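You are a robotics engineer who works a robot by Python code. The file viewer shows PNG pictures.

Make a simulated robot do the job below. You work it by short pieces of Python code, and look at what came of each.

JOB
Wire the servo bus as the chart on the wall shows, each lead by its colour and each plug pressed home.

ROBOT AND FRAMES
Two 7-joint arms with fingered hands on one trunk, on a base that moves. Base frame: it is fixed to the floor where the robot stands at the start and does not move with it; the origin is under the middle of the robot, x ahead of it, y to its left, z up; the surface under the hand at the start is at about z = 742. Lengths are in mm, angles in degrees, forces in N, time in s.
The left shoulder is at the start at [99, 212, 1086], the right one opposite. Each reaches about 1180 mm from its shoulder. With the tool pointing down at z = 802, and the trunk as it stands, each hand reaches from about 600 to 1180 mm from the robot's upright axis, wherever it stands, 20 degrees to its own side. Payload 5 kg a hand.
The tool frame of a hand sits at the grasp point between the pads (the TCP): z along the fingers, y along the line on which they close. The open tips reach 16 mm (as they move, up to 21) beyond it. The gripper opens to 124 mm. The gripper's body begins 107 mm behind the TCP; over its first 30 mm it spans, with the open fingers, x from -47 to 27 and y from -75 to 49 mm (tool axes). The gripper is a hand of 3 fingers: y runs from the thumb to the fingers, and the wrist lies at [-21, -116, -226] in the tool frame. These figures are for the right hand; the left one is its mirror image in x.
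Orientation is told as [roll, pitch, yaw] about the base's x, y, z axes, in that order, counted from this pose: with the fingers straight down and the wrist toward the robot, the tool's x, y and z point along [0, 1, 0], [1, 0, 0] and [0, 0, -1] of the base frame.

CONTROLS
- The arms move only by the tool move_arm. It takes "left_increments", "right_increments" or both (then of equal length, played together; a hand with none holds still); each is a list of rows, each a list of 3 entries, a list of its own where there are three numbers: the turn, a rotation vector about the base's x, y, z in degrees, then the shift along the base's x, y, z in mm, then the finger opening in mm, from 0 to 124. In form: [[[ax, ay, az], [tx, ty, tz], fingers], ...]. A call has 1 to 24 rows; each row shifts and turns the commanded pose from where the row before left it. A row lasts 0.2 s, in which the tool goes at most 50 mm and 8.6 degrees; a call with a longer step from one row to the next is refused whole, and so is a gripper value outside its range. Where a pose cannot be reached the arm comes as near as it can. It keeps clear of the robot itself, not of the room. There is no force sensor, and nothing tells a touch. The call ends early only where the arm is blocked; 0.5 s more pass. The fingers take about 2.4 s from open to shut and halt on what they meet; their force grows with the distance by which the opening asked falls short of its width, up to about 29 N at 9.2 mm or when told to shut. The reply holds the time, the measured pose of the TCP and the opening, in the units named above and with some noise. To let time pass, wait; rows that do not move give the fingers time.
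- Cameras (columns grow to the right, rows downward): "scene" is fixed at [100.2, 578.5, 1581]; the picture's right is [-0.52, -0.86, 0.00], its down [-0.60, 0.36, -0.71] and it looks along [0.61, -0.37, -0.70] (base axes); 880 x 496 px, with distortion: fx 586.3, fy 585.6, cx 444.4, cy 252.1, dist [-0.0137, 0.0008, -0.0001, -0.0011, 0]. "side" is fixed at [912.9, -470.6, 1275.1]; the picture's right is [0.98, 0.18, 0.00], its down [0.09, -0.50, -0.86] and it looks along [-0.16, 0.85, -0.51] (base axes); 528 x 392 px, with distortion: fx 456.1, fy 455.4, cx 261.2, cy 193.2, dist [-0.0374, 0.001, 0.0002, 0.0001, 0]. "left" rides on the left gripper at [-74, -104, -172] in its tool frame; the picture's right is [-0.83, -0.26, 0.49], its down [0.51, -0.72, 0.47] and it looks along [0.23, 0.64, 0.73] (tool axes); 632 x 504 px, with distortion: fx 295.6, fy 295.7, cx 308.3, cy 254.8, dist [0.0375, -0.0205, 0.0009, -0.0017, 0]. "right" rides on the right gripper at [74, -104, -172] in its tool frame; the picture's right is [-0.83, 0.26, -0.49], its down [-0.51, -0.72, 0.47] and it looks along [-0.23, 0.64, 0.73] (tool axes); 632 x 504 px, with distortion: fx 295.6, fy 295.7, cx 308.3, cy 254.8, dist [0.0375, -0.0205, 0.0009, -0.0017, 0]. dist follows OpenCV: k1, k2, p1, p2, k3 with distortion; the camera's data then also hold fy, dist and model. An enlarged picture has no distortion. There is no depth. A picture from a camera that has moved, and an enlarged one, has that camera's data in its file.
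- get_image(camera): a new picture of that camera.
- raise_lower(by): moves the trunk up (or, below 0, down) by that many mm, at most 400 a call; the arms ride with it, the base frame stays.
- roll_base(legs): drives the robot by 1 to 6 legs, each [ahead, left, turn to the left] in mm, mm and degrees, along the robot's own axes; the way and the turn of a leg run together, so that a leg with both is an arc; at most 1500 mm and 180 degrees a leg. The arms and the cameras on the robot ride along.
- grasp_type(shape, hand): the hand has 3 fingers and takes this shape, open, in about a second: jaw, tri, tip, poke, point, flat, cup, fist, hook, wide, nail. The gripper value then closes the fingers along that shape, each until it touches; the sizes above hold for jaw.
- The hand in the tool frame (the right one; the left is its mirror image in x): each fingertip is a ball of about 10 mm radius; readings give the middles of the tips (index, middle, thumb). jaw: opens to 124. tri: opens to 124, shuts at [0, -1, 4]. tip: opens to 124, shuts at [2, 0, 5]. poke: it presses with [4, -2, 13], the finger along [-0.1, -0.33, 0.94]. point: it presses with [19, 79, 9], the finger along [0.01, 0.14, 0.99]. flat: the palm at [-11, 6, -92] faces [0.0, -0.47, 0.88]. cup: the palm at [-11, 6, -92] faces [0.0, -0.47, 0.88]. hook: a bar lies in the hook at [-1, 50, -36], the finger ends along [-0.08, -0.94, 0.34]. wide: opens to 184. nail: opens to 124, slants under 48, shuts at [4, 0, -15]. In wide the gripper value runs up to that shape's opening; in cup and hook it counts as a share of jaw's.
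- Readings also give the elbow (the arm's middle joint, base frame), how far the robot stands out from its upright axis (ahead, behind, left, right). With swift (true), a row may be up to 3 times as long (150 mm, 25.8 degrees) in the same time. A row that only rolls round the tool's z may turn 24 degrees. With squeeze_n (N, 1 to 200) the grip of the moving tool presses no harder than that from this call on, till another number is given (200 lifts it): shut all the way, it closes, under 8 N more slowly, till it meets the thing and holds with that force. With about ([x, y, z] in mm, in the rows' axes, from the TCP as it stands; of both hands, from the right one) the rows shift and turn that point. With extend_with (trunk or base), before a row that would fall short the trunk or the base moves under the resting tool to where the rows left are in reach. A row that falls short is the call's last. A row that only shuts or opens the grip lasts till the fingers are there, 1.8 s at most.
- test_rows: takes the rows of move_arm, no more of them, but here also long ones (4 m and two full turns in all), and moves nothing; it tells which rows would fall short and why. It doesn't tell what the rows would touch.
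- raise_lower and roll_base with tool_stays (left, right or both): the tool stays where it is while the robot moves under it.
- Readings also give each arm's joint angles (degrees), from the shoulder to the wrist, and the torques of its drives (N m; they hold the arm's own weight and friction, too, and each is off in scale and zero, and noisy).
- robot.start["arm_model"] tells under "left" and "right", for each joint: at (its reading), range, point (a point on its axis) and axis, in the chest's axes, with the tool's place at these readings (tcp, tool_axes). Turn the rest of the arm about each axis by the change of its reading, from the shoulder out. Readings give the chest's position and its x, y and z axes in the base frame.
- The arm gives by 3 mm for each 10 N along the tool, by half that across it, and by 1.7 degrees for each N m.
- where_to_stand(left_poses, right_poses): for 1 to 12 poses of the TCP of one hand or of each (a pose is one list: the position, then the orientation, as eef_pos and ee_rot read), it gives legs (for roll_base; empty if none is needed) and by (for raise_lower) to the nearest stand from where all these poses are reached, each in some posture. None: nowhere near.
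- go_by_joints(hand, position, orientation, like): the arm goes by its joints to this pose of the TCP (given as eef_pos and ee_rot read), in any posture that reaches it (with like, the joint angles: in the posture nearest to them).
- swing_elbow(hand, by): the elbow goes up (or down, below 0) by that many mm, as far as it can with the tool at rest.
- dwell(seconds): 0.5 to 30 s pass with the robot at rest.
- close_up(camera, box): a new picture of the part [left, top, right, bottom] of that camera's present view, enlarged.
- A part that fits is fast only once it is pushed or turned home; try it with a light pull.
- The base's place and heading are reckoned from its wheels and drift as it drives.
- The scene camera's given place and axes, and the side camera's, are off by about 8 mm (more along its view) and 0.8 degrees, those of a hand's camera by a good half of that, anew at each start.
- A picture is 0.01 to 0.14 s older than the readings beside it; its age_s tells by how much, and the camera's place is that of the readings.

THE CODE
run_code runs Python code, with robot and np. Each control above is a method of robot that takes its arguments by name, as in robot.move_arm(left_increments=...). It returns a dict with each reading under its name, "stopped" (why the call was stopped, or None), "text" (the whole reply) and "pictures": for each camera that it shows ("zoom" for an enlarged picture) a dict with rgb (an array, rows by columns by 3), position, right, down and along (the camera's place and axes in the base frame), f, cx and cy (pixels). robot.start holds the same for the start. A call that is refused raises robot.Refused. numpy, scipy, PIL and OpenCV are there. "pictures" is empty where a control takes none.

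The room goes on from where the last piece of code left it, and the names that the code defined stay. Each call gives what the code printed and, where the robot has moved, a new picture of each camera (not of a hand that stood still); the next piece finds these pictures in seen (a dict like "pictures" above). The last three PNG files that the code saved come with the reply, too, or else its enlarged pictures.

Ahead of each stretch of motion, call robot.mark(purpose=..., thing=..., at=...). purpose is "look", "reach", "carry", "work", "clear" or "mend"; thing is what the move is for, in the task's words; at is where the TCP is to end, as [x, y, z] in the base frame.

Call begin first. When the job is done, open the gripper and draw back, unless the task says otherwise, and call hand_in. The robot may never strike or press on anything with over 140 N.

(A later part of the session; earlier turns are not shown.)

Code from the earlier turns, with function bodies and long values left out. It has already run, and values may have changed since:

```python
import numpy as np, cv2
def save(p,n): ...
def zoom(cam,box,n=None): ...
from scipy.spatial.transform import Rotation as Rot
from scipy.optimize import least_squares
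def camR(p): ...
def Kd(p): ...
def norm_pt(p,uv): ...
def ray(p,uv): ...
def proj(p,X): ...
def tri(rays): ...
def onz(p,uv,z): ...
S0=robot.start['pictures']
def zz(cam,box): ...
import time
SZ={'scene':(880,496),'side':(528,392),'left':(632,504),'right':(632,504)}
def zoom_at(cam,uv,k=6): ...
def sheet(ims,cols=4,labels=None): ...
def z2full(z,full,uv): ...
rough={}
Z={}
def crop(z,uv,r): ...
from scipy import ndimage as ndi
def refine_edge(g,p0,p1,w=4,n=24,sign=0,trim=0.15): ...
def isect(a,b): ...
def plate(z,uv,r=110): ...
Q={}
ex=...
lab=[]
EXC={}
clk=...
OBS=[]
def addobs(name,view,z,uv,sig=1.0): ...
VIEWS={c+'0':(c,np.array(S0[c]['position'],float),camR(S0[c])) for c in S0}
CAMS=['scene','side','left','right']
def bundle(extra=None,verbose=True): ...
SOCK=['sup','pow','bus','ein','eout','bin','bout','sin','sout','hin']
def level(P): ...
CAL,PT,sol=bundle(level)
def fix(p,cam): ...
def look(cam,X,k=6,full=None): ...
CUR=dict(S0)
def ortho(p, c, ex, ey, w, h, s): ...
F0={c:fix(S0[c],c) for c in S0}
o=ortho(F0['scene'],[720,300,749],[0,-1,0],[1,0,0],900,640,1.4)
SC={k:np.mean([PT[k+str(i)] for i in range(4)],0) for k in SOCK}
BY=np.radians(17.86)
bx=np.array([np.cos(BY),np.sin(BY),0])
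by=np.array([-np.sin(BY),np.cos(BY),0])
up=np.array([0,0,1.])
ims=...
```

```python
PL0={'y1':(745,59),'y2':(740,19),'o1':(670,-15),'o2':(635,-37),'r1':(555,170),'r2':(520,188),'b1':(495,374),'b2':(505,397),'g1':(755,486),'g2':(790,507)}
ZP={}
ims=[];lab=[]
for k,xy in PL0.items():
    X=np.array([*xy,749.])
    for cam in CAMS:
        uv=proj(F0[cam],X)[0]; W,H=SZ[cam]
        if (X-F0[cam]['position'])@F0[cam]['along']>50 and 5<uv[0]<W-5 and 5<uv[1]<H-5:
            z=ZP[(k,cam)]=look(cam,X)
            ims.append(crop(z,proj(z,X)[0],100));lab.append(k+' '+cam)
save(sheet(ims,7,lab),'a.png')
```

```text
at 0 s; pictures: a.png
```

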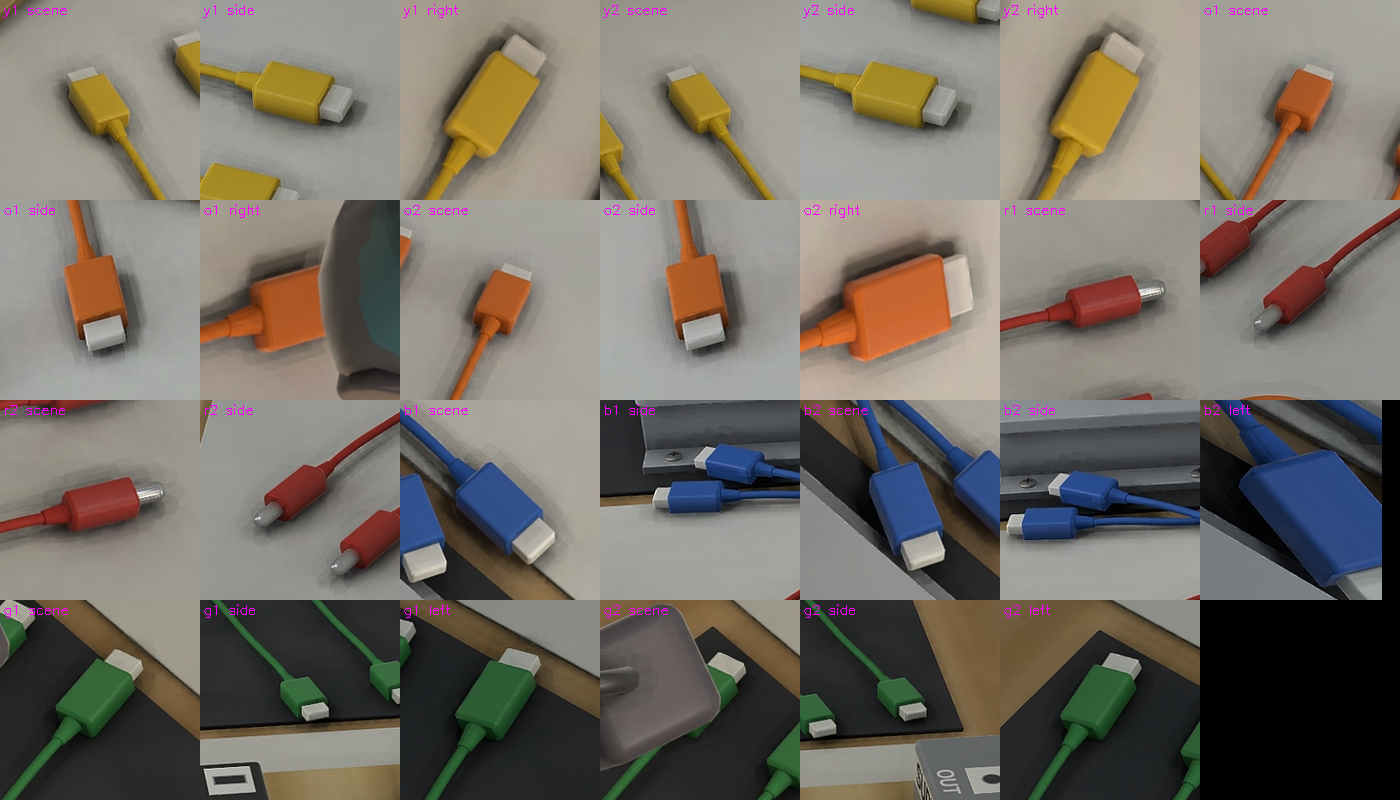

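```python
HUE={'y':(23,9),'o':(10,6),'r':(1,6),'b':(111,9),'g':(62,16)}
def cmask(rgb,c):
    hsv=cv2.cvtColor(cv2.GaussianBlur(rgb,(3,3),0.7),cv2.COLOR_RGB2HSV).astype(int)
    h0,dh=HUE[c]; dhh=np.abs((hsv[...,0]-h0+90)%180-90)
    smin={'y':165,'o':140,'r':115,'b':120,'g':80}[c]
    m=(dhh<=dh)&(hsv[...,1]>smin)&(hsv[...,2]>28)
    m=ndi.binary_closing(m,iterations=2); m=ndi.binary_opening(ndi.binary_fill_holes(m),iterations=1)
    return m
_sph=np.array([[np.cos(a)*np.cos(b),np.sin(a)*np.cos(b),np.sin(b)] for a in np.radians(np.arange(0,360,30)) for b in np.radians([-60,-30,0,30,60])]+[[0,0,1],[0,0,-1]])
def rbox(c,h,r):
    cs=np.array([[i,j,k] for i in(-1,1) for j in(-1,1) for k in(-1,1)])
    return np.vstack([np.array(c)+s*(np.array(h)-r)+r*_sph[(_sph*s>=-1e-6).all(1)] for s in cs])
def ring(x,r,n=24):
    a=np.linspace(0,2*np.pi,n,endpoint=False); return np.c_[np.full(n,x),r*np.cos(a),r*np.sin(a)]
DIM={'usb':dict(L=20,W=14,T=8,l=7,w=10.3,t=4.7),'bar':dict(L=20,W=11,T=11,l=9,w=5.5,t=5.5)}
def parts(kind,D=None):
    D=D or DIM[kind];L=D['L']
    if kind=='usb':
        body=rbox([0,0,0],[L/2,D['W']/2,D['T']/2],1.0); tip=rbox([L/2+D['l']/2,0,0],[D['l']/2,D['w']/2,D['t']/2],0.4)
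    else:
        r=D['W']/2; body=np.vstack([ring(-L/2,r-.7),ring(-L/2+.7,r),ring(L/2-.7,r),ring(L/2,r-.7)]); tip=np.vstack([ring(L/2,D['w']/2),ring(L/2+D['l']-1,D['w']/2),ring(L/2+D['l'],D['w']/2-.6)])
    cone=np.vstack([ring(-L/2,3.0),ring(-L/2-7,2.0)])
    return body,tip,cone
def pj(p,X):
    Xc=(X-p['position'])@np.array([p['right'],p['down'],p['along']]).T
    return Xc[:,:2]/Xc[:,2:]*p['f']+[p['cx'],p['cy']]
from scipy.spatial import ConvexHull
def sdist(P,pts):
    e=ConvexHull(P).equations; return (pts@e[:,:2].T+e[:,2]).max(1)
def contour_pts(z,c,X,rad=24):
    m=cmask(z['rgb'],c); uv=pj(z,X[None])[0]; s=z['f']/np.linalg.norm(X-z['position'])
    cs=cv2.findContours(m.astype(np.uint8),cv2.RETR_EXTERNAL,cv2.CHAIN_APPROX_NONE)[0]
    if not cs: return np.zeros((0,2)),s
    P=np.vstack([k.reshape(-1,2) for k in cs]).astype(float)
    H,W=m.shape
    P=P[(np.linalg.norm(P-uv,axis=1)<rad*s)&(P[:,0]>1)&(P[:,1]>1)&(P[:,0]<W-2)&(P[:,1]<H-2)]
    return P,s
def plug_res(z,P,s,X,R,pa,sel=None):
    body,tip,cone=[pj(z,X+q@R.T) for q in pa]
    d=(sdist(body,P)+0.5)/s
    if sel is None:
        cab=pj(z,X+np.vstack([ring(-10,3.3),ring(-35,5)])@R.T)
        return (sdist(tip,P)/s>0.8)&(sdist(cab,P)/s>0.5)
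    return d[sel]
def fit_plug(zs,c,X,R,prior=(20,20,20,30,30,30),D=None,gates=(5,2.5,1.2,0.7),fitdim=False,verbose=True):
    kind='bar' if c=='r' else 'usb'; D=dict(D or DIM[kind]); X0=np.array(X,float);R0=np.array(R)
    prior=np.array(prior,float)
    if kind=='bar': prior=prior.copy(); prior[3]=0.01
    CP=[contour_pts(z,c,X0) for z in zs]
    x=np.r_[np.zeros(6),[D['L'],D['W'],D['T']] if fitdim else []]
    pa0=parts(kind,D)
    def st(x):
        if fitdim: D.update(L=x[6],W=x[7],T=x[8]); pa=parts(kind,D)
        else: pa=pa0
        return X0+x[:3],R0@Rot.from_rotvec(np.radians(x[3:6])).as_matrix(),pa
    for g in gates:
        Xc,Rc,pa=st(x); sels=[]
        for z,(P,s) in zip(zs,CP):
            if len(P)==0: sels.append(np.zeros(0,bool)); continue
            sel=plug_res(z,P,s,Xc,Rc,pa); d=plug_res(z,P,s,Xc,Rc,pa,np.ones(len(P),bool)); sels.append(sel&(np.abs(d)<g))
        def f(x):
            Xc,Rc,pa=st(x)
            r=[plug_res(z,P,s,Xc,Rc,pa,sel)/0.3*min(1,np.sqrt(3/s))*0.6 for z,(P,s),sel in zip(zs,CP,sels) if sel.any()]
            return np.concatenate(r+[x[:6]/prior])
        sol=least_squares(f,x,loss='soft_l1',diff_step=None,x_scale=np.r_[1,1,1,5,5,5,[1,1,1] if fitdim else []]); x=sol.x
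    Xc,Rc,pa=st(x)
    if verbose: print('  n',[int(s.sum()) for s in sels],'rms',[round(float(np.std(plug_res(z,P,s,Xc,Rc,pa,sel))),2) for z,(P,s),sel in zip(zs,CP,sels) if sel.any()],x[6:] if fitdim else '')
    return Xc,Rc
def overlay(z,c,X,R,r=None,out=300,extra=None):
    kind='bar' if c=='r' else 'usb'; s=z['f']/np.linalg.norm(X-z['position']); r=int((r or 26)*s)
    uv=np.round(pj(z,X[None])[0]); k=out/(2*r)
    im=cv2.resize(crop(z,uv,r),(out,out),interpolation=cv2.INTER_CUBIC) if (0<=uv[0]<z['rgb'].shape[1] and 0<=uv[1]<z['rgb'].shape[0]) else np.zeros((out,out,3),np.uint8)
    T=lambda P:np.round(((P-uv+r+0.5)*k-0.5)*16).astype(np.int32)
    for q in parts(kind)[:2]:
        P=pj(z,X+q@R.T); P=P[ConvexHull(P).vertices]
        cv2.polylines(im,[T(P)],True,(0,255,255),1,cv2.LINE_AA,4)
    for E in (extra or []): cv2.polylines(im,[T(pj(z,np.array(E)))],True,(255,0,255),1,cv2.LINE_AA,4)
    return im
def Rz(d): return Rot.from_euler('z',d,degrees=True).as_matrix()
def descr(X,R):
    a=R[:,0]; return '%s head %.1f pitch %.1f roll %.1f'%(X,np.degrees(np.arctan2(a[1],a[0])),np.degrees(np.arcsin(a[2])),np.degrees(np.arcsin(R[2,1])))
H0={'y1':-8,'y2':-8,'o1':-60,'o2':-60,'r1':-100,'r2':-100,'b1':-165,'b2':168,'g1':-57,'g2':-57}
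PL={};ims=[];lab=[]
for k in PL0:
    cs=[c for c in CAMS if (k,c) in ZP and (k,c) not in[('g2','scene'),('o1','right')]]
    zs=[ZP[(k,c)] for c in cs]
    X,R=fit_plug(zs,k[0],np.array([*PL0[k],749.])-Rz(H0[k])[:,0]*2,Rz(H0[k]),fitdim=True,gates=(6,4,2.5,1.2,.7))
    PL[k]=(X,R); print(k,descr(X,R))
    for c,z in zip(cs,zs): ims.append(overlay(z,k[0],X,R,out=200));lab.append(k+c)
save(sheet(ims,7,lab),'a.png')
```

```text
n [97, 145, 165] rms [0.18, 0.12, 0.11] [19.77 11.6   7.97]
y1 [742.9   60.56 749.83] head -9.2 pitch 0.9 roll 3.1
  n [94, 154, 171] rms [0.22, 0.11, 0.19] [19.66 11.61  8.29]
y2 [738.59  20.06 749.79] head -7.5 pitch 0.3 roll -0.1
  n [98, 153] rms [0.13, 0.09] [20.8  12.51  7.11]
o1 [669.12 -15.27 750.39] head -58.9 pitch -0.4 roll 0.5
  n [106, 154, 220] rms [0.18, 0.16, 0.2] [20.21 12.53  7.47]
o2 [633.84 -36.38 750.11] head -58.3 pitch 3.1 roll 0.7
  n [145, 103] rms [0.11, 0.12] [19.08 11.19 11.  ]
r1 [553.27 170.36 750.61] head -104.8 pitch 0.1 roll 0.0
  n [151, 104] rms [0.13, 0.14] [19.12 11.2  11.  ]
r2 [518.1  189.49 750.63] head -105.4 pitch 0.1 roll 0.0
  n [135, 92] rms [0.21, 0.2] [21.82 12.26  6.18]
b1 [492.49 374.83 750.4 ] head -165.3 pitch -0.2 roll -19.4
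  n [146, 68, 203] rms [0.33, 0.39, 0.24] [19.14 11.97 19.48]
b2 [501.53 396.37 749.34] head 176.0 pitch -12.4 roll 11.9
  n [127, 69, 139] rms [0.17, 0.17, 0.17] [19.61 13.56  7.35]
g1 [755.96 486.84 749.66] head -59.2 pitch 0.5 roll 3.5
  n [62, 131] rms [0.12, 0.11] [19.64 13.42  7.53]
g2 [789.67 507.76 749.54] head -59.2 pitch 1.4 roll 1.7
at 0 s; pictures: a.png
```

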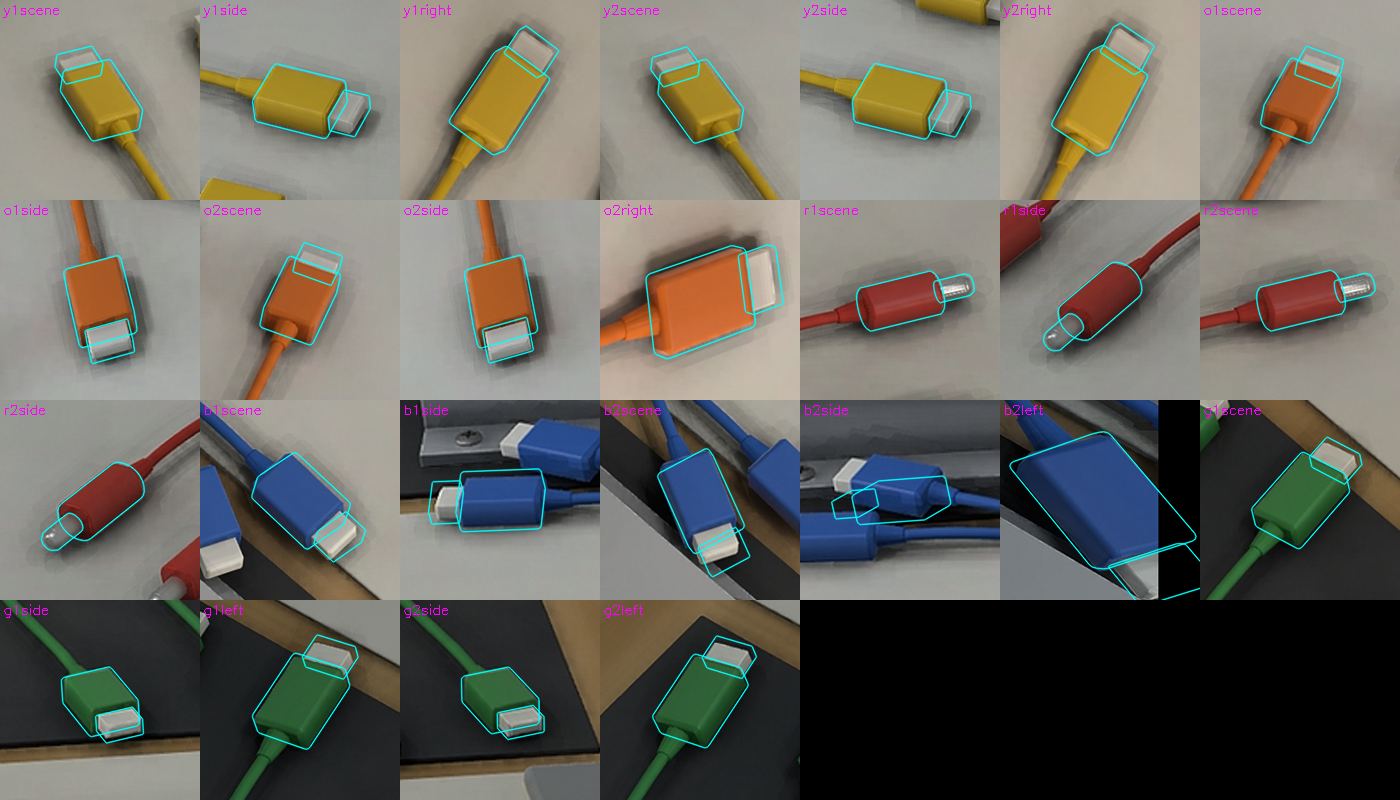

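```python
AM=robot.start['arm_model']
R0T=np.array([[0,1,0],[1,0,0],[0,0,-1.]]).T
def rpy2R(r): return Rot.from_euler('xyz',r,degrees=True).as_matrix()@R0T
def R2rpy(R): return Rot.from_matrix(R@R0T.T).as_euler('xyz',degrees=True)
ST=dict(robot.start)
def chest(st=None):
    st=st or ST; return np.array(st['chest position'],float),np.array(st['chest axes'],float).T
def rodr(a,t):
    K=np.array([[0,-a[2],a[1]],[a[2],0,-a[0]],[-a[1],a[0],0]]); return np.eye(3)+np.sin(t)*K+(1-np.cos(t))*K@K
_AM={h:(np.array(AM[h]['at']),np.array(AM[h]['point']),np.array(AM[h]['axis'])/np.linalg.norm(AM[h]['axis'],axis=1)[:,None],np.array(AM[h]['tcp']),np.array(AM[h]['tool_axes']).T,np.array(AM[h]['range'])) for h in AM}
def fk(h,q,ch=None,full=False):
    cp,cR=ch or chest(); at,pt,ax,tcp,TA,rg=_AM[h]
    R=cR.copy();p=cp.copy();P=[];A=[]
    for i in range(7):
        P.append(R@pt[i]+p);A.append(R@ax[i])
        Ri=rodr(ax[i],np.radians(q[i]-at[i])); p=p+R@(pt[i]-Ri@pt[i]); R=R@Ri
    if full: return R@tcp+p,R@TA,np.array(P),np.array(A)
    return R@tcp+p,R@TA
def ik(h,X,R,q0,ch=None,it=80,center=0.0,mg=1):
    rg=_AM[h][5]; q=np.array(q0,float); lo,hi=rg[:,0]+mg,rg[:,1]-mg
    for _ in range(it):
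        p,Rc,P,A=fk(h,q,ch,True)
        e=np.r_[X-p,200*Rot.from_matrix(R@Rc.T).as_rotvec()]
        J=np.vstack([np.cross(A,p-P).T,200*A.T])
        n=np.linalg.norm(e)
        if n<0.05 and center==0: break
        if n>100: e=e*100/n
        act=np.ones(7)
        for _k in range(3):
            Ja=J*act; Ji=Ja.T@np.linalg.inv(Ja@Ja.T+100*np.eye(6)); dq=np.degrees(Ji@e)
            if center:
                u=(q-(lo+hi)/2)/((hi-lo)/2); dq+=(np.eye(7)-Ji@Ja)@(-center*u**5*act)
            bad=((q+dq<lo)|(q+dq>hi))&(act>0)
            if not bad.any(): break
            act[bad]=0
        q=np.clip(q+dq,lo,hi)
    p,Rc=fk(h,q,ch); err=np.linalg.norm(np.r_[X-p,200*Rot.from_matrix(R@Rc.T).as_rotvec()])
    return q,err
def margin(h,q):
    rg=_AM[h][5]; return np.minimum(q-rg[:,0],rg[:,1]-q).min()
def grasp_R(Rp,th,typ='A'):
    a,w,n=Rp.T; t=np.radians(th); z=np.sin(t)*a-np.cos(t)*n; x=(np.cos(t)*a+np.sin(t)*n)*(-1 if typ=='A' else 1)
    return np.array([x,np.cross(z,x),z]).T
def sockR(side): # plug frame in the socket; side=+1: its top face looks left
    a=-up;n=side*by; return np.array([a,np.cross(n,a),n]).T
print(fk('left',ST['left_joint angles'])[0],fk('right',ST['right_joint angles'])[0])
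print(R2rpy(grasp_R(sockR(-1),45)),R2rpy(grasp_R(Rz(-105),45)))
HD={'r1':-105,'r2':-105,'o1':-59,'o2':-59,'y1':-9,'y2':-8,'b1':-165,'b2':176,'g1':-59,'g2':-59}
def best_ik(h,X,R,ch):
    q,e=ik(h,X,R,ST[h+'_joint angles'],ch,center=8,it=60)
    return q,e
for h in('left','right'):
  for d in [(0,0),(-150,0),(-150,-150),(-150,150),(-150,300)]:
    cp,cR=chest(); ch=(cp+np.r_[d,0],cR); s=''
    for k in ('r2','o2','y1','b1','g1'):
        q,e=best_ik(h,PL[k][0],grasp_R(Rz(HD[k]),45),ch); s+=' %s:%s'%(k,'%d'%margin(h,q) if e<3 else 'X')
    for k in ('sup','bus','ein','bin','sout','hin'):
        q,e=best_ik(h,SC[k]+15*up,grasp_R(sockR(-1),45),ch); s+=' %s:%s'%(k,'%d'%margin(h,q) if e<3 else 'X')
    print(h,d,s)
```

```text
[545.17 632.54 999.23] [ 712.18   68.25 1000.1 ]
[45.    0.   17.86] [-45.   0. -15.]
left (0, 0)  r2:11 o2:9 y1:14 b1:21 g1:40 sup:5 bus:X ein:6 bin:X sout:X hin:X
left (-150, 0)  r2:30 o2:28 y1:18 b1:16 g1:62 sup:X bus:X ein:1 bin:X sout:X hin:X
left (-150, -150)  r2:40 o2:25 y1:27 b1:5 g1:59 sup:1 bus:X ein:8 bin:1 sout:X hin:X
left (-150, 150)  r2:26 o2:31 y1:10 b1:23 g1:50 sup:X bus:X ein:X bin:X sout:X hin:X
left (-150, 300)  r2:28 o2:18 y1:5 b1:29 g1:44 sup:X bus:X ein:X bin:X sout:X hin:X
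right (0, 0)  r2:1 o2:8 y1:26 b1:X g1:X sup:22 bus:33 ein:29 bin:36 sout:45 hin:49
right (-150, 0)  r2:4 o2:22 y1:49 b1:X g1:X sup:X bus:X ein:20 bin:27 sout:33 hin:35
right (-150, -150)  r2:X o2:19 y1:35 b1:X g1:X sup:X bus:X ein:X bin:10 sout:19 hin:23
right (-150, 150)  r2:8 o2:27 y1:45 b1:X g1:X sup:22 bus:27 ein:34 bin:39 sout:43 hin:44
right (-150, 300)  r2:8 o2:26 y1:47 b1:1 g1:20 sup:35 bus:35 ein:45 bin:49 sout:49 hin:44
at 0 s; pictures: none, as the robot has not moved
```

```python
def chest_at(x,y,h):
    cp,cR=chest(robot.start); return Rz(h)@cp+[x,y,0],Rz(h)@cR
seeds=[ST['right_joint angles'],[60,40,-30,80,45,-80,30],[80,70,-60,80,90,-90,0]]
def bik(h,X,R,ch):
    best=(-99,None)
    for s in seeds[:2]:
        q,e=ik(h,X,R,s,ch,center=8,it=40)
        m=margin(h,q) if e<3 else -e
        if m>best[0] or best[1] is None: best=(m,q)
    return best
t0=time.time()
for hd in (-20,0,20):
 for x in (-250,-150,-50):
  for y in (150,300,450):
    ch=chest_at(x,y,hd); s=''
    for k in ('r2','o2','y1','b1','g1'):
        s+=' %s:%4d'%(k,bik('right',PL[k][0],grasp_R(Rz(HD[k]),45),ch)[0])
    s+=' b1B:%4d'%bik('right',PL['b1'][0],grasp_R(Rz(HD['b1']),45,'B'),ch)[0]
    for k in ('sup','bus','ein','hin'):
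        s+=' %s:%4d'%(k,bik('right',SC[k]+15*up,grasp_R(sockR(-1),45),ch)[0])
    print(hd,x,y,s)
print(time.time()-t0)
```

```text
-20 -250 150  r2:  -5 o2:  35 y1:  28 b1:-187 g1:-189 b1B:-187 sup:-112 bus:-112 ein:-104 hin: -80
-20 -250 300  r2:  10 o2:  48 y1:  38 b1:-102 g1: -80 b1B: -75 sup: -81 bus: -98 ein: -10 hin: -89
-20 -250 450  r2:  11 o2:  57 y1:  42 b1: -25 g1:  -4 b1B: -40 sup: -65 bus:-112 ein:  -8 hin:-110
-20 -150 150  r2:   1 o2:  35 y1:  39 b1:-170 g1:-313 b1B: -38 sup: -95 bus: -41 ein:   8 hin:   8
-20 -150 300  r2:   9 o2:  38 y1:  50 b1: -51 g1:-234 b1B:   9 sup:  -6 bus: -32 ein:  20 hin: -14
-20 -150 450  r2:  10 o2:  42 y1:  57 b1:   1 g1:  11 b1B:   9 sup:   8 bus: -40 ein:  29 hin: -40
-20 -50 150  r2:   1 o2:  24 y1:  41 b1:-109 g1:-140 b1B:   3 sup:   6 bus:  12 ein:  18 hin:  29
-20 -50 300  r2:   9 o2:  23 y1:  42 b1: -46 g1: -38 b1B:  20 sup:  19 bus:  22 ein:  29 hin:  35
-20 -50 450  r2:   8 o2:  28 y1:  49 b1:   3 g1:  17 b1B:  16 sup:  28 bus:  28 ein:  39 hin:  35
0 -250 150  r2:   8 o2:  39 y1:  58 b1: -53 g1: -65 b1B: -12 sup: -38 bus: -50 ein:  23 hin: -24
0 -250 300  r2:   9 o2:  41 y1:  65 b1:   1 g1:  11 b1B:   7 sup: -22 bus: -47 ein:  35 hin: -38
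0 -250 450  r2:   7 o2:  47 y1:  65 b1:   1 g1:  31 b1B:   6 sup: -15 bus: -61 ein:  44 hin: -59
0 -150 150  r2:   8 o2:  27 y1:  45 b1: -38 g1: -24 b1B:  19 sup:  22 bus:  27 ein:  33 hin:  44
0 -150 300  r2:   8 o2:  26 y1:  47 b1:   1 g1:  20 b1B:  17 sup:  34 bus:  35 ein:  45 hin:  44
0 -150 450  r2:   4 o2:  32 y1:  55 b1:   2 g1:  32 b1B:  14 sup:  44 bus:  21 ein:  54 hin:  13
0 -50 150  r2:   8 o2:  13 y1:  29 b1:  -5 g1:   4 b1B:  26 sup:  32 bus:  40 ein:  40 hin:  55
0 -50 300  r2:   8 o2:  12 y1:  31 b1:   4 g1:  21 b1B:  24 sup:  44 bus:  50 ein:  47 hin:  49
0 -50 450  r2:   2 o2:  18 y1:  39 b1:   7 g1:  22 b1B:  20 sup:  54 bus:  48 ein:  47 hin:  40
20 -250 150  r2:   6 o2:  31 y1:  51 b1: -11 g1:  21 b1B:  15 sup:  30 bus:  -5 ein:  52 hin:  38
20 -250 300  r2:   3 o2:  32 y1:  54 b1:   1 g1:  35 b1B:  14 sup:  41 bus:  -6 ein:  60 hin:  19
20 -250 450  r2:   3 o2:  40 y1:  61 b1:   1 g1:  37 b1B:  11 sup:  40 bus: -22 ein:  55 hin: -34
20 -150 150  r2:   6 o2:  16 y1:  34 b1:   1 g1:  27 b1B:  23 sup:  50 bus:  57 ein:  56 hin:  56
20 -150 300  r2:   1 o2:  18 y1:  38 b1:   2 g1:  24 b1B:  21 sup:  61 bus:  54 ein:  52 hin:  49
20 -150 450  r2:   1 o2:  26 y1:  31 b1:   1 g1:  27 b1B:  17 sup:  57 bus:  46 ein:  54 hin:  37
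20 -50 150  r2:   7 o2:   3 y1:  19 b1:   4 g1:  17 b1B:  30 sup:  56 bus:  59 ein:  39 hin:  52
20 -50 300  r2:   1 o2:   5 y1:  23 b1:   8 g1:  15 b1B:  27 sup:  50 bus:  60 ein:  35 hin:  55
20 -50 450  r2:   1 o2:  14 y1:  33 b1:   5 g1:  17 b1B:  23 sup:  51 bus:  54 ein:  37 hin:  38
19.546375274658203
at 0 s; pictures: none, as the robot has not moved
```

```python
for uv in [(277,470),(100,482),(330,440)]: print(uv,onz(F0['left'],uv,60), onz(F0['left'],uv,0))
for uv in [(30,250),(110,245),(5,255)]: print('side',uv,onz(F0['side'],uv,0))
print('table corner',onz(F0['left'],(287,281),742),onz(F0['side'],(137,143),742),onz(F0['side'],(301,138),742))
a=zoom('side',[130,130,240,205],'a.png'); b=zoom('scene',[310,400,450,496],'b.png'); c=zoom('side',[0,0,300,260],'c.png')
a=fix(a,'side');b=fix(b,'scene')
```

```text
(277, 470) [ 620.17 1296.77   60.  ] [ 629.85 1336.67    0.  ]
(100, 482) [ 876.21 2314.23   60.  ] [ 899.72 2409.08    0.  ]
(330, 440) [ 637.86 1062.61   60.  ] [ 648.49 1089.88    0.  ]
side (30, 250) [-441.84  954.28    0.  ]
side (110, 245) [ -94.12 1060.07    0.  ]
side (5, 255) [-532.68  898.77    0.  ]
table corner [794.3 751.2 742. ] [341.15 632.52 742.  ] [799.6  752.54 742.  ]
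at 0 s; pictures: a.png, b.png, c.png
```

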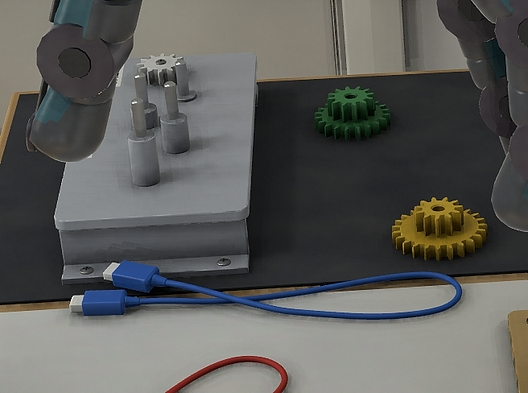

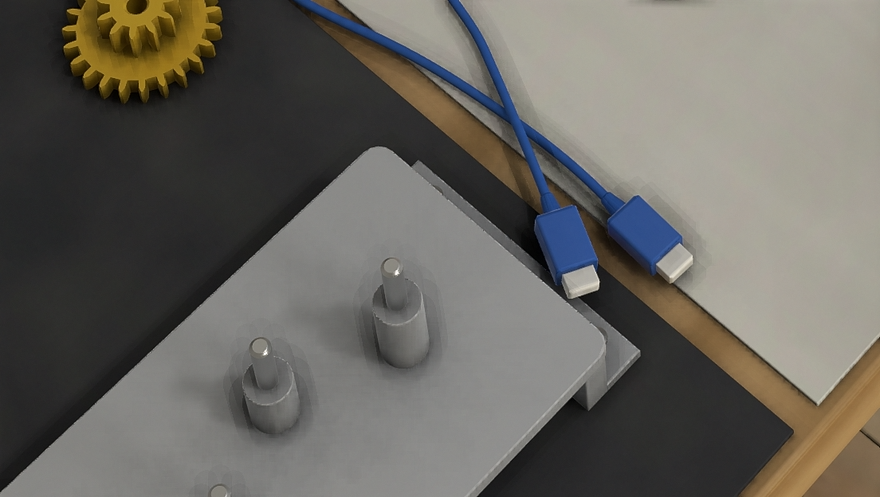

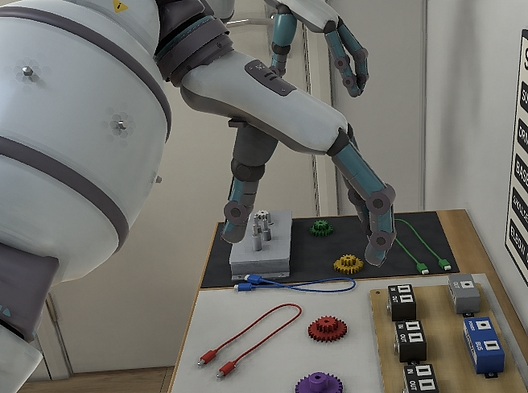

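```python
for n,ua,ub in [('b2tip',(106,272),(584,292)),('b2rear',(155,279),(553,210)),('b1tip',(71,306),(683,273)),('b1rear',(128,302),(620,211)),('cross',(245,302),(512,114)),('pin1',(137,101),(392,266)),('pin2',(171,84),(260,347)),('plateC1',(246,211),(378,148)),('plateC2',(56,213),(604,347)),('flange',(63,277),(640,352))]:
    print(n,*tri([ray(a,ua),ray(b,ub)]))
for hd,x,y in [(0,-130,200),(5,-130,200),(10,-130,200),(10,-150,170),(15,-150,150),(5,-100,220)]:
    ch=chest_at(x,y,hd); s=''
    for k in ('r1','o2','y1','b1','g1','g2'):
        s+=' %s:%4d'%(k,bik('right',PL[k][0],grasp_R(Rz(HD[k]),45),ch)[0])
    s+=' b1B:%4d'%bik('right',PL['b1'][0],grasp_R(Rz(HD['b1']),45,'B'),ch)[0]
    for k in ('sup','bus','ein','hin'):
        s+=' %s:%4d'%(k,bik('right',SC[k]+15*up,grasp_R(sockR(-1),45),ch)[0])
    el=Rz(hd)@np.array(ST['left_elbow'])+[x,y,0]
    print(hd,x,y,s,'elbow by',el@by)
    print('   ',bik('right',PL['r1'][0],grasp_R(Rz(HD['r1']),45),ch)[1],bik('right',SC['sup']+15*up,grasp_R(sockR(-1),45),ch)[1])
print(robot.where_to_stand(right_poses=[[*PL[k][0],*R2rpy(grasp_R(Rz(HD[k]),45))] for k in('r1','o2','y1','g1')]+[[*(SC[k]+15*up),*R2rpy(grasp_R(sockR(-1),45))] for k in ('sup','bus','ein','hin')])['text'])
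```

```text
b2tip [484.65 399.71 752.6 ] [0.48759590502181865, 0.48759590502190703]
b2rear [511.72 395.6  753.58] [0.24871313765999825, 0.2487131376601128]
b1tip [477.31 371.32 748.33] [0.011589613017946466, 0.011589613018134885]
b1rear [503.74 378.01 749.43] [0.2759424197455113, 0.27594241974579553]
cross [554.62 391.45 745.18] [4.0528770678070645, 4.052877067807176]
pin1 [486.7  454.89 820.26] [0.03380889028362645, 0.033808890283544016]
pin2 [488.46 493.9  812.18] [0.36573356263695794, 0.365733562636943]
plateC1 [546.04 435.03 773.87] [0.4157041482267036, 0.4157041482270113]
plateC2 [456.94 408.59 777.78] [0.6695246224777753, 0.6695246224776225]
flange [462.69 394.64 749.79] [0.6428764081468213, 0.6428764081466215]
0 -130 200  r1:   8 o2:  23 y1:  41 b1:   1 g1:   7 g2:   1 b1B:  20 sup:  29 bus:  34 ein:  39 hin:  49 elbow by 830.7343919977848
    [ 137.74    6.12 -122.97  101.21   69.39 -106.22   93.38] [ 99.36   6.4  -50.47  54.5   75.3  -50.84  24.48]
5 -130 200  r1:   8 o2:  20 y1:  38 b1:   1 g1:  15 g2:   9 b1B:  21 sup:  36 bus:  42 ein:  45 hin:  51 elbow by 854.4336570026809
    [ 138.41   11.99 -124.35  104.53   69.85 -106.79   95.66] [ 96.75  13.18 -47.43  60.4   73.04 -51.76  27.74]
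10 -130 200  r1:   7 o2:  18 y1:  36 b1:   1 g1:  22 g2:  17 b1B:  22 sup:  42 bus:  49 ein:  51 hin:  52 elbow by 873.3823684859902
    [ 138.82   18.2  -125.45  107.79   69.81 -107.73   97.64] [ 94.13  19.88 -44.61  65.59  71.86 -52.28  30.49]
10 -150 170  r1:   7 o2:  21 y1:  39 b1:   1 g1:  17 g2:  11 b1B:  21 sup:  38 bus:  44 ein:  48 hin:  53 elbow by 850.9619501597768
    [ 137.91   15.02 -124.43  102.35   70.34 -107.35   95.17] [ 96.91  15.56 -45.22  58.27  72.41 -51.21  27.73]
15 -150 150  r1:   6 o2:  19 y1:  36 b1:   1 g1:  21 g2:  16 b1B:  22 sup:  43 bus:  50 ein:  52 hin:  54 elbow by 845.979722038315
    [ 138.31   18.99 -125.32  103.72   71.58 -108.11   97.22] [ 94.93  20.71 -43.28  62.13  70.63 -51.04  31.18]
5 -100 220  r1:   8 o2:  16 y1:  34 b1:   1 g1:  19 g2:  14 b1B:  23 sup:  40 bus:  46 ein:  49 hin:  52 elbow by 864.2690658079368
    [ 139.78   13.57 -125.76  110.25   70.85 -106.97   99.64] [ 93.71  17.44 -47.26  69.23  71.17 -52.64  32.3 ]
legs: [[0.0, 225.0, 0.0]]
by: 0.0
at 0 s; pictures: scene, side
```

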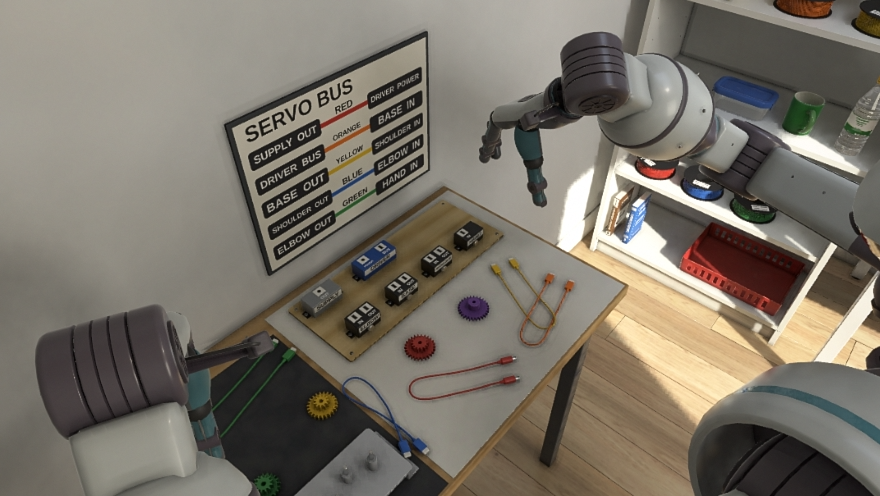

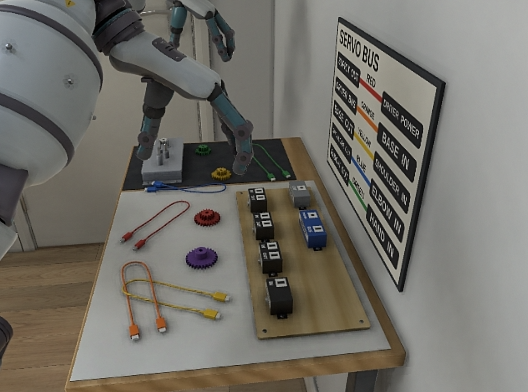

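```python
o,v=ray(F0['side'],(146,13)); print('door handle',o+v*(985-o@by)/(v@by))
robot.mark(purpose='reach',thing='red lead',at=[560,392,1000])
r=robot.roll_base(legs=[[-112,208,10]]); print(r['text'])
r=robot.grasp_type(shape='tip',hand='right'); print(r['text']); ST=dict(r)
```

```text
door handle [ 205.88 1101.21 1021.09]
t: 2.5
left_eef_pos: [299.4, 914.1, 1001.0]
left_ee_rot: [0.2, 0.0, 10.3]
left_gripper_width: 123.8
left_shape: jaw
left_fingertips: [[-9.4, 72.3, 4.5], [15.4, 70.9, 4.7], [0.3, -71.9, 2.5]]
left_joint angles: [26.9, 68.3, 48.3, 112.8, 76.3, -95.6, 6.2]
left_joint torques: [11.98, 38.27, 12.21, 2.37, 0.13, 1.09, 0.01]
left_elbow: [-148.5, 870.1, 933.2]
right_eef_pos: [563.6, 388.9, 1000.7]
right_ee_rot: [-0.1, 0.1, 10.3]
right_gripper_width: 124.1
right_shape: jaw
right_fingertips: [[8.0, 70.9, 4.4], [-16.0, 72.3, 5.3], [0.1, -72.0, 1.7]]
right_joint angles: [111.6, 17.1, -55.4, 111.4, 45.2, -115.2, 68.1]
right_joint torques: [30.07, 0.88, 18.97, 4.38, -1.34, 0.61, 0.28]
right_elbow: [479.6, -24.6, 988.5]
trunk travel left (down, up): [-275.0, 288.0]
robot x, y, heading: [-126.0, 196.2, 10.3]
stands out: [809.0, 297.0, 753.0, 409.0]
chest position: [-43.5, 209.0, 1098.8]
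chest axes: [[0.7941, 0.1444, -0.5904], [-0.1782, 0.984, 0.0011], [0.5812, 0.1043, 0.8071]]
t: 3.5
left_eef_pos: [296.8, 915.3, 1000.2]
left_ee_rot: [0.1, 0.0, 10.3]
left_gripper_width: 123.8
left_shape: jaw
left_fingertips: [[-9.4, 72.3, 4.5], [15.4, 70.9, 4.7], [0.3, -71.9, 2.5]]
left_joint angles: [26.9, 68.3, 48.3, 112.8, 76.3, -95.6, 6.2]
left_joint torques: [13.29, 38.73, 12.06, 2.17, 0.27, 1.27, 0.0]
left_elbow: [-148.7, 867.5, 933.1]
right_eef_pos: [562.5, 390.6, 1000.8]
right_ee_rot: [0.1, 0.0, 10.3]
right_gripper_width: 115.9
right_shape: tip
right_fingertips: [[1.0, 71.6, 3.1], [-13.0, -3.7, -54.1], [0.1, -72.0, 1.7]]
right_joint angles: [111.6, 17.1, -55.4, 111.4, 45.2, -115.2, 68.1]
right_joint torques: [29.7, 1.19, 18.67, 4.44, -1.36, 0.42, 0.39]
right_elbow: [477.4, -24.0, 987.1]
trunk travel left (down, up): [-275.0, 288.0]
robot x, y, heading: [-126.3, 196.6, 10.3]
stands out: [796.0, 297.0, 754.0, 408.0]
chest position: [-45.9, 210.7, 1097.7]
chest axes: [[0.7944, 0.1442, -0.59], [-0.1786, 0.9839, 0.0], [0.5805, 0.1053, 0.8074]]
at 4 s; pictures: scene, right, left, side
```

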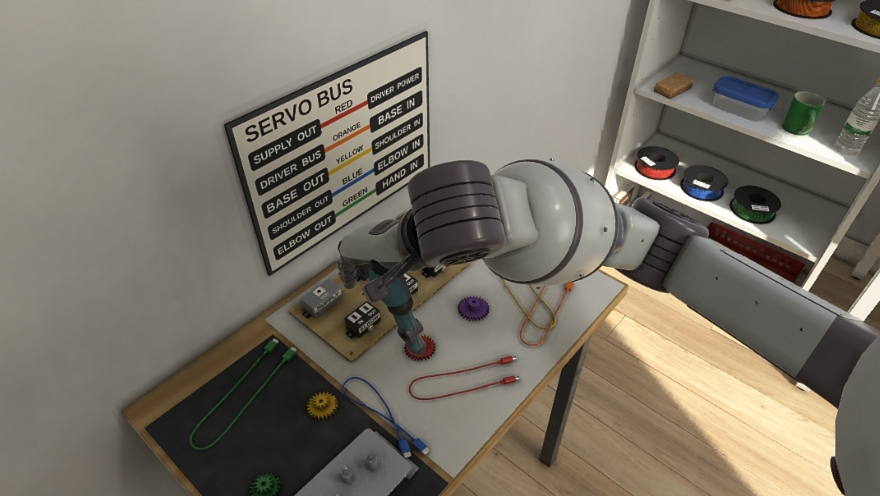

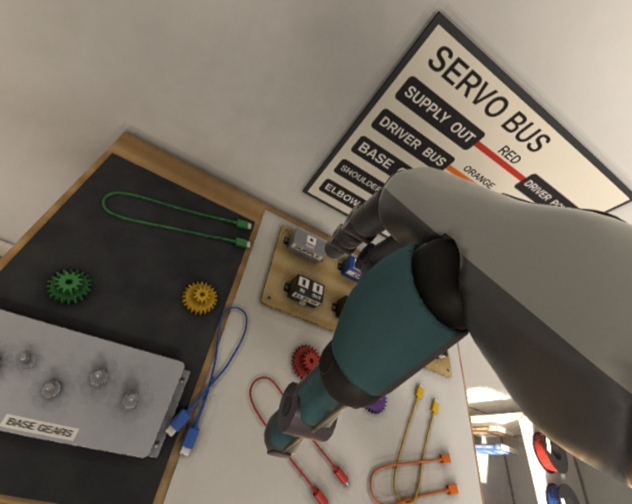

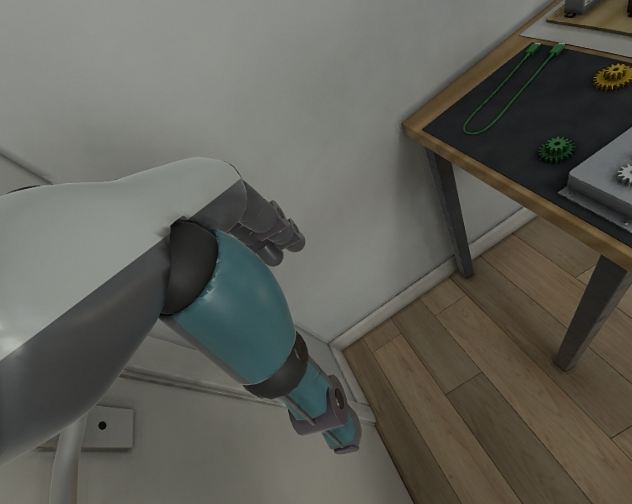

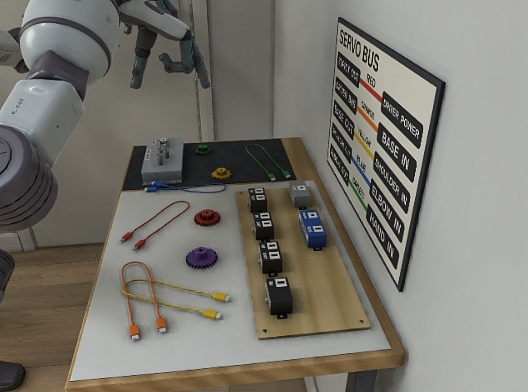

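```python
CUR.update(seen)
CORN={'cTL':(-by,-up),'cTR':(by,-up),'cBR':(by,up),'cBL':(-by,up),'m1':(-bx,-by),'m2':(-bx,by),'m3':(bx,by)}
def add_view(name,cam,socks=(),corners=(),show='a.png'):
    ims=[];lab=[];poses=[]
    for k in list(socks)+list(corners):
        X=SC[k] if k in SC else PT[k]
        uv=proj(fix(CUR[cam],cam),X)[0]; W,H=SZ[cam]
        if not(8<uv[0]<W-8 and 8<uv[1]<H-8): continue
        z=zoom_at(cam,uv); zf=fix(z,cam); poses.append((np.array(z['position']),camR(z)))
        g=z['rgb'].astype(float).min(2); s=z['f']/np.linalg.norm(X-zf['position'])
        try:
            if k in SC:
                q=plate(zf,pj(zf,X[None])[0]) if s<8 else None
                if q is None:
                    q=pj(zf,np.array([PT[k+str(i)] for i in range(4)]))
                    for w in (3*s,1.5*s,4):
                        E=[refine_edge(g,q[i],q[(i+1)%4],w=w,sign=np.sign(np.cross(q[(i+1)%4]-q[i],q.mean(0)-q[i]))) for i in range(4)]
                        q=np.array([isect(E[i-1],E[i]) for i in range(4)])
                d=q-pj(zf,np.array([PT[k+str(i)] for i in range(4)]))
                if np.abs(d-d.mean(0)).max()>0.45*s+1: print('skip',k,d); continue
                for i in range(4): addobs(k+str(i),name,z,q[i],max(0.6,s*0.08))
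            else:
                c=pj(zf,X[None])[0]; ds=[pj(zf,(X+d*14)[None])[0]-c for d in CORN[k]]
                for w in (3.5*s,1.5*s,3):
                    E=[refine_edge(g,c,c+ds[i],w=w,trim=.25,sign=np.sign(np.cross(ds[i],ds[1-i]))) for i in range(2)]
                    c=isect(*E)
                q=[c]; addobs(k,name,z,c,1.2)
        except Exception as e: print('err',k,e); continue
        im=z['rgb'].copy()
        for p in q: cv2.circle(im,tuple(np.round(p).astype(int).tolist()),3,(255,0,0),-1)
        try: ims.append(cv2.resize(crop({'rgb':im},np.mean(q,0),int(max(75,16*s))),(150,150)));lab.append(k)
        except Exception as e: pass
    P=np.array([p for p,_ in poses]); Rm=Rot.from_matrix([r for _,r in poses]).mean().as_matrix()
    print('pose noise',P.std(0))
    VIEWS[name]=(cam,P.mean(0),Rm)
    if show and ims: save(sheet(ims,8,lab),show)
def bundle2(verbose=True):
    global CAL,PT,SC,bx,by,BY,VD
    names=sorted({o[0] for o in OBS}); names=[n for n in names if len({o[1] for o in OBS if o[0]==n})>1]
    obs=[o for o in OBS if o[0] in names and not (o[0]=='cBL' and o[1]=='scene0')]
    ni={n:i for i,n in enumerate(names)}; vs=list(VIEWS); vi={v:i for i,v in enumerate(vs)}
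    oi=np.array([ni[o[0]] for o in obs]); ov=np.array([vi[o[1]] for o in obs]); oxy=np.array([o[2] for o in obs]); os_=np.array([o[3] for o in obs])
    nv=len(vs); ci=np.array([CAMS.index(VIEWS[v][0]) for v in vs]); P0=np.array([VIEWS[v][1] for v in vs]); R0=np.array([VIEWS[v][2] for v in vs]); old=np.array([v.endswith('0') and v[:-1] in CAMS for v in vs])
    pr=np.array([[5,5,8,.6,.6,.6]]*2+[[2.7,2.7,4,.35,.35,.35]]*2)
    dp=np.array([[.01,.01,.01,.001,.001,.001] if VIEWS[v][0] in('scene','side') else [.5,.5,.5,.1,.1,.1] for v in vs])
    def unpack(x): return x[:24].reshape(4,6),x[24:27],x[27:27+6*nv].reshape(nv,6),x[27+6*nv:].reshape(-1,3)
    def poses(C,B,D):
        c=C[ci]+D; Ps=P0+np.einsum('nij,nj->ni',R0,c[:,:3]); Rs=R0@Rot.from_rotvec(np.radians(c[:,3:])).as_matrix()
        Rb=Rz(B[2]); Ps[old]=Ps[old]@Rb.T+[B[0],B[1],0]; Rs[old]=Rb@Rs[old]
        return Ps,Rs
    def f(x):
        C,B,D,X=unpack(x); Ps,Rs=poses(C,B,D)
        Xc=np.einsum('ni,nij->nj',X[oi]-Ps[ov],Rs[ov])
        r=((Xc[:,:2]/Xc[:,2:]-oxy)/os_[:,None]).ravel()
        r=r*np.sqrt(2/(np.sqrt(1+r*r/4)+1))
        return np.concatenate([r,(C/pr).ravel(),B/[5,5,.5],(D/dp).ravel(),level(dict(zip(names,X)))])
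    s=least_squares(f,np.r_[np.zeros(27+6*nv),np.ravel([PT[n] for n in names])],x_scale='jac',max_nfev=30)
    C,B,D,X=unpack(s.x); r=s.fun[:2*len(obs)].reshape(-1,2); Ps,Rs=poses(C,B,D)
    CAL=dict(zip(CAMS,C.copy())); PT=dict(zip(names,X)); VD=dict(zip(vs,D))
    for c in('scene','side'):
        j=vi[c+'0']; CAL[c]=np.r_[R0[j].T@(Ps[j]-P0[j]),np.degrees(Rot.from_matrix(R0[j].T@Rs[j]).as_rotvec())]
    SC={k:np.mean([PT[k+str(i)] for i in range(4)],0) for k in SOCK}
    d=SC['ein']-SC['hin']; BY=np.arctan2(-d[0],d[1]); bx=np.array([np.cos(BY),np.sin(BY),0]); by=np.array([-np.sin(BY),np.cos(BY),0])
    if verbose:
        print('rms',np.sqrt((r**2).mean()),'B',B); print(C)
        for v in vs: print(v,'rms %.2f'%np.sqrt((r[ov==vi[v]]**2).mean()),D[vi[v]])
        print([(obs[i][0],obs[i][1],r[i].round(1).tolist()) for i in np.where(np.abs(r).max(1)>2.5)[0]])
        print('sup',SC['sup'],'hin',SC['hin'],'yaw',np.degrees(BY),'mat',PT['m1'])
add_view('R1','right',['sup','ein','eout'],['cTL','cBL','m1'])
```

```text
pose noise [0. 0. 0.]
at 7 s; pictures: a.png
```

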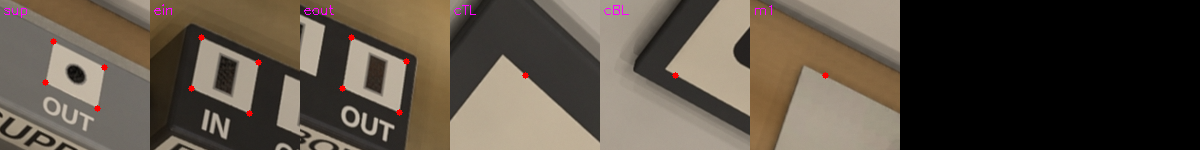

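```python
for i in range(len(OBS)):
    n,v,xy,s=OBS[i]
    if v=='R1' and n in CORN:
        f=1.2/s; d={'cTL':(-22,-21),'cBL':(-9,-6),'m1':(-20,-9)}[n]
OBS[:]=[o for o in OBS if not(o[1]=='R1' and o[0] in CORN)]
bundle2()
_CAL=CAL['right'].copy()
def add_corners(name,cam,corners):
    # predict with this view's own correction
    global CAL
    c0=CAL[cam].copy(); CAL[cam]=c0+VD[name]; v=VIEWS[name]
    add_view(name,cam,[],corners); VIEWS[name]=v; CAL[cam]=c0
add_corners('R1','right',['cTL','cBL','m1'])
```

```text
rms 0.24782074673004442 B [1.08 0.87 0.27]
[[ 2.88 -1.31  1.29  0.95  0.27 -0.22]
 [-0.45  0.23 -8.39  0.   -0.24 -0.04]
 [ 1.73  0.62 -0.19  0.67 -0.02  0.11]
 [-1.97 -2.46 -0.88 -0.25 -0.08 -0.18]]
scene0 rms 0.29 [ 0. -0.  0.  0.  0. -0.]
right0 rms 0.24 [-0.1  -0.07  0.03 -0.05 -0.02 -0.04]
left0 rms 0.21 [ 0.06  0.02 -0.    0.05 -0.    0.01]
side0 rms 0.25 [-0.  0. -0.  0. -0. -0.]
R1 rms 0.22 [ 0.03 -0.02 -0.05  0.03  0.01  0.03]
[]
sup [838.54 396.33 781.51] hin [841.35  83.27 781.48] yaw 18.012783425929815 mat [857.53 501.07 745.01]
pose noise [0. 0. 0.]
at 9 s; pictures: a.png
```

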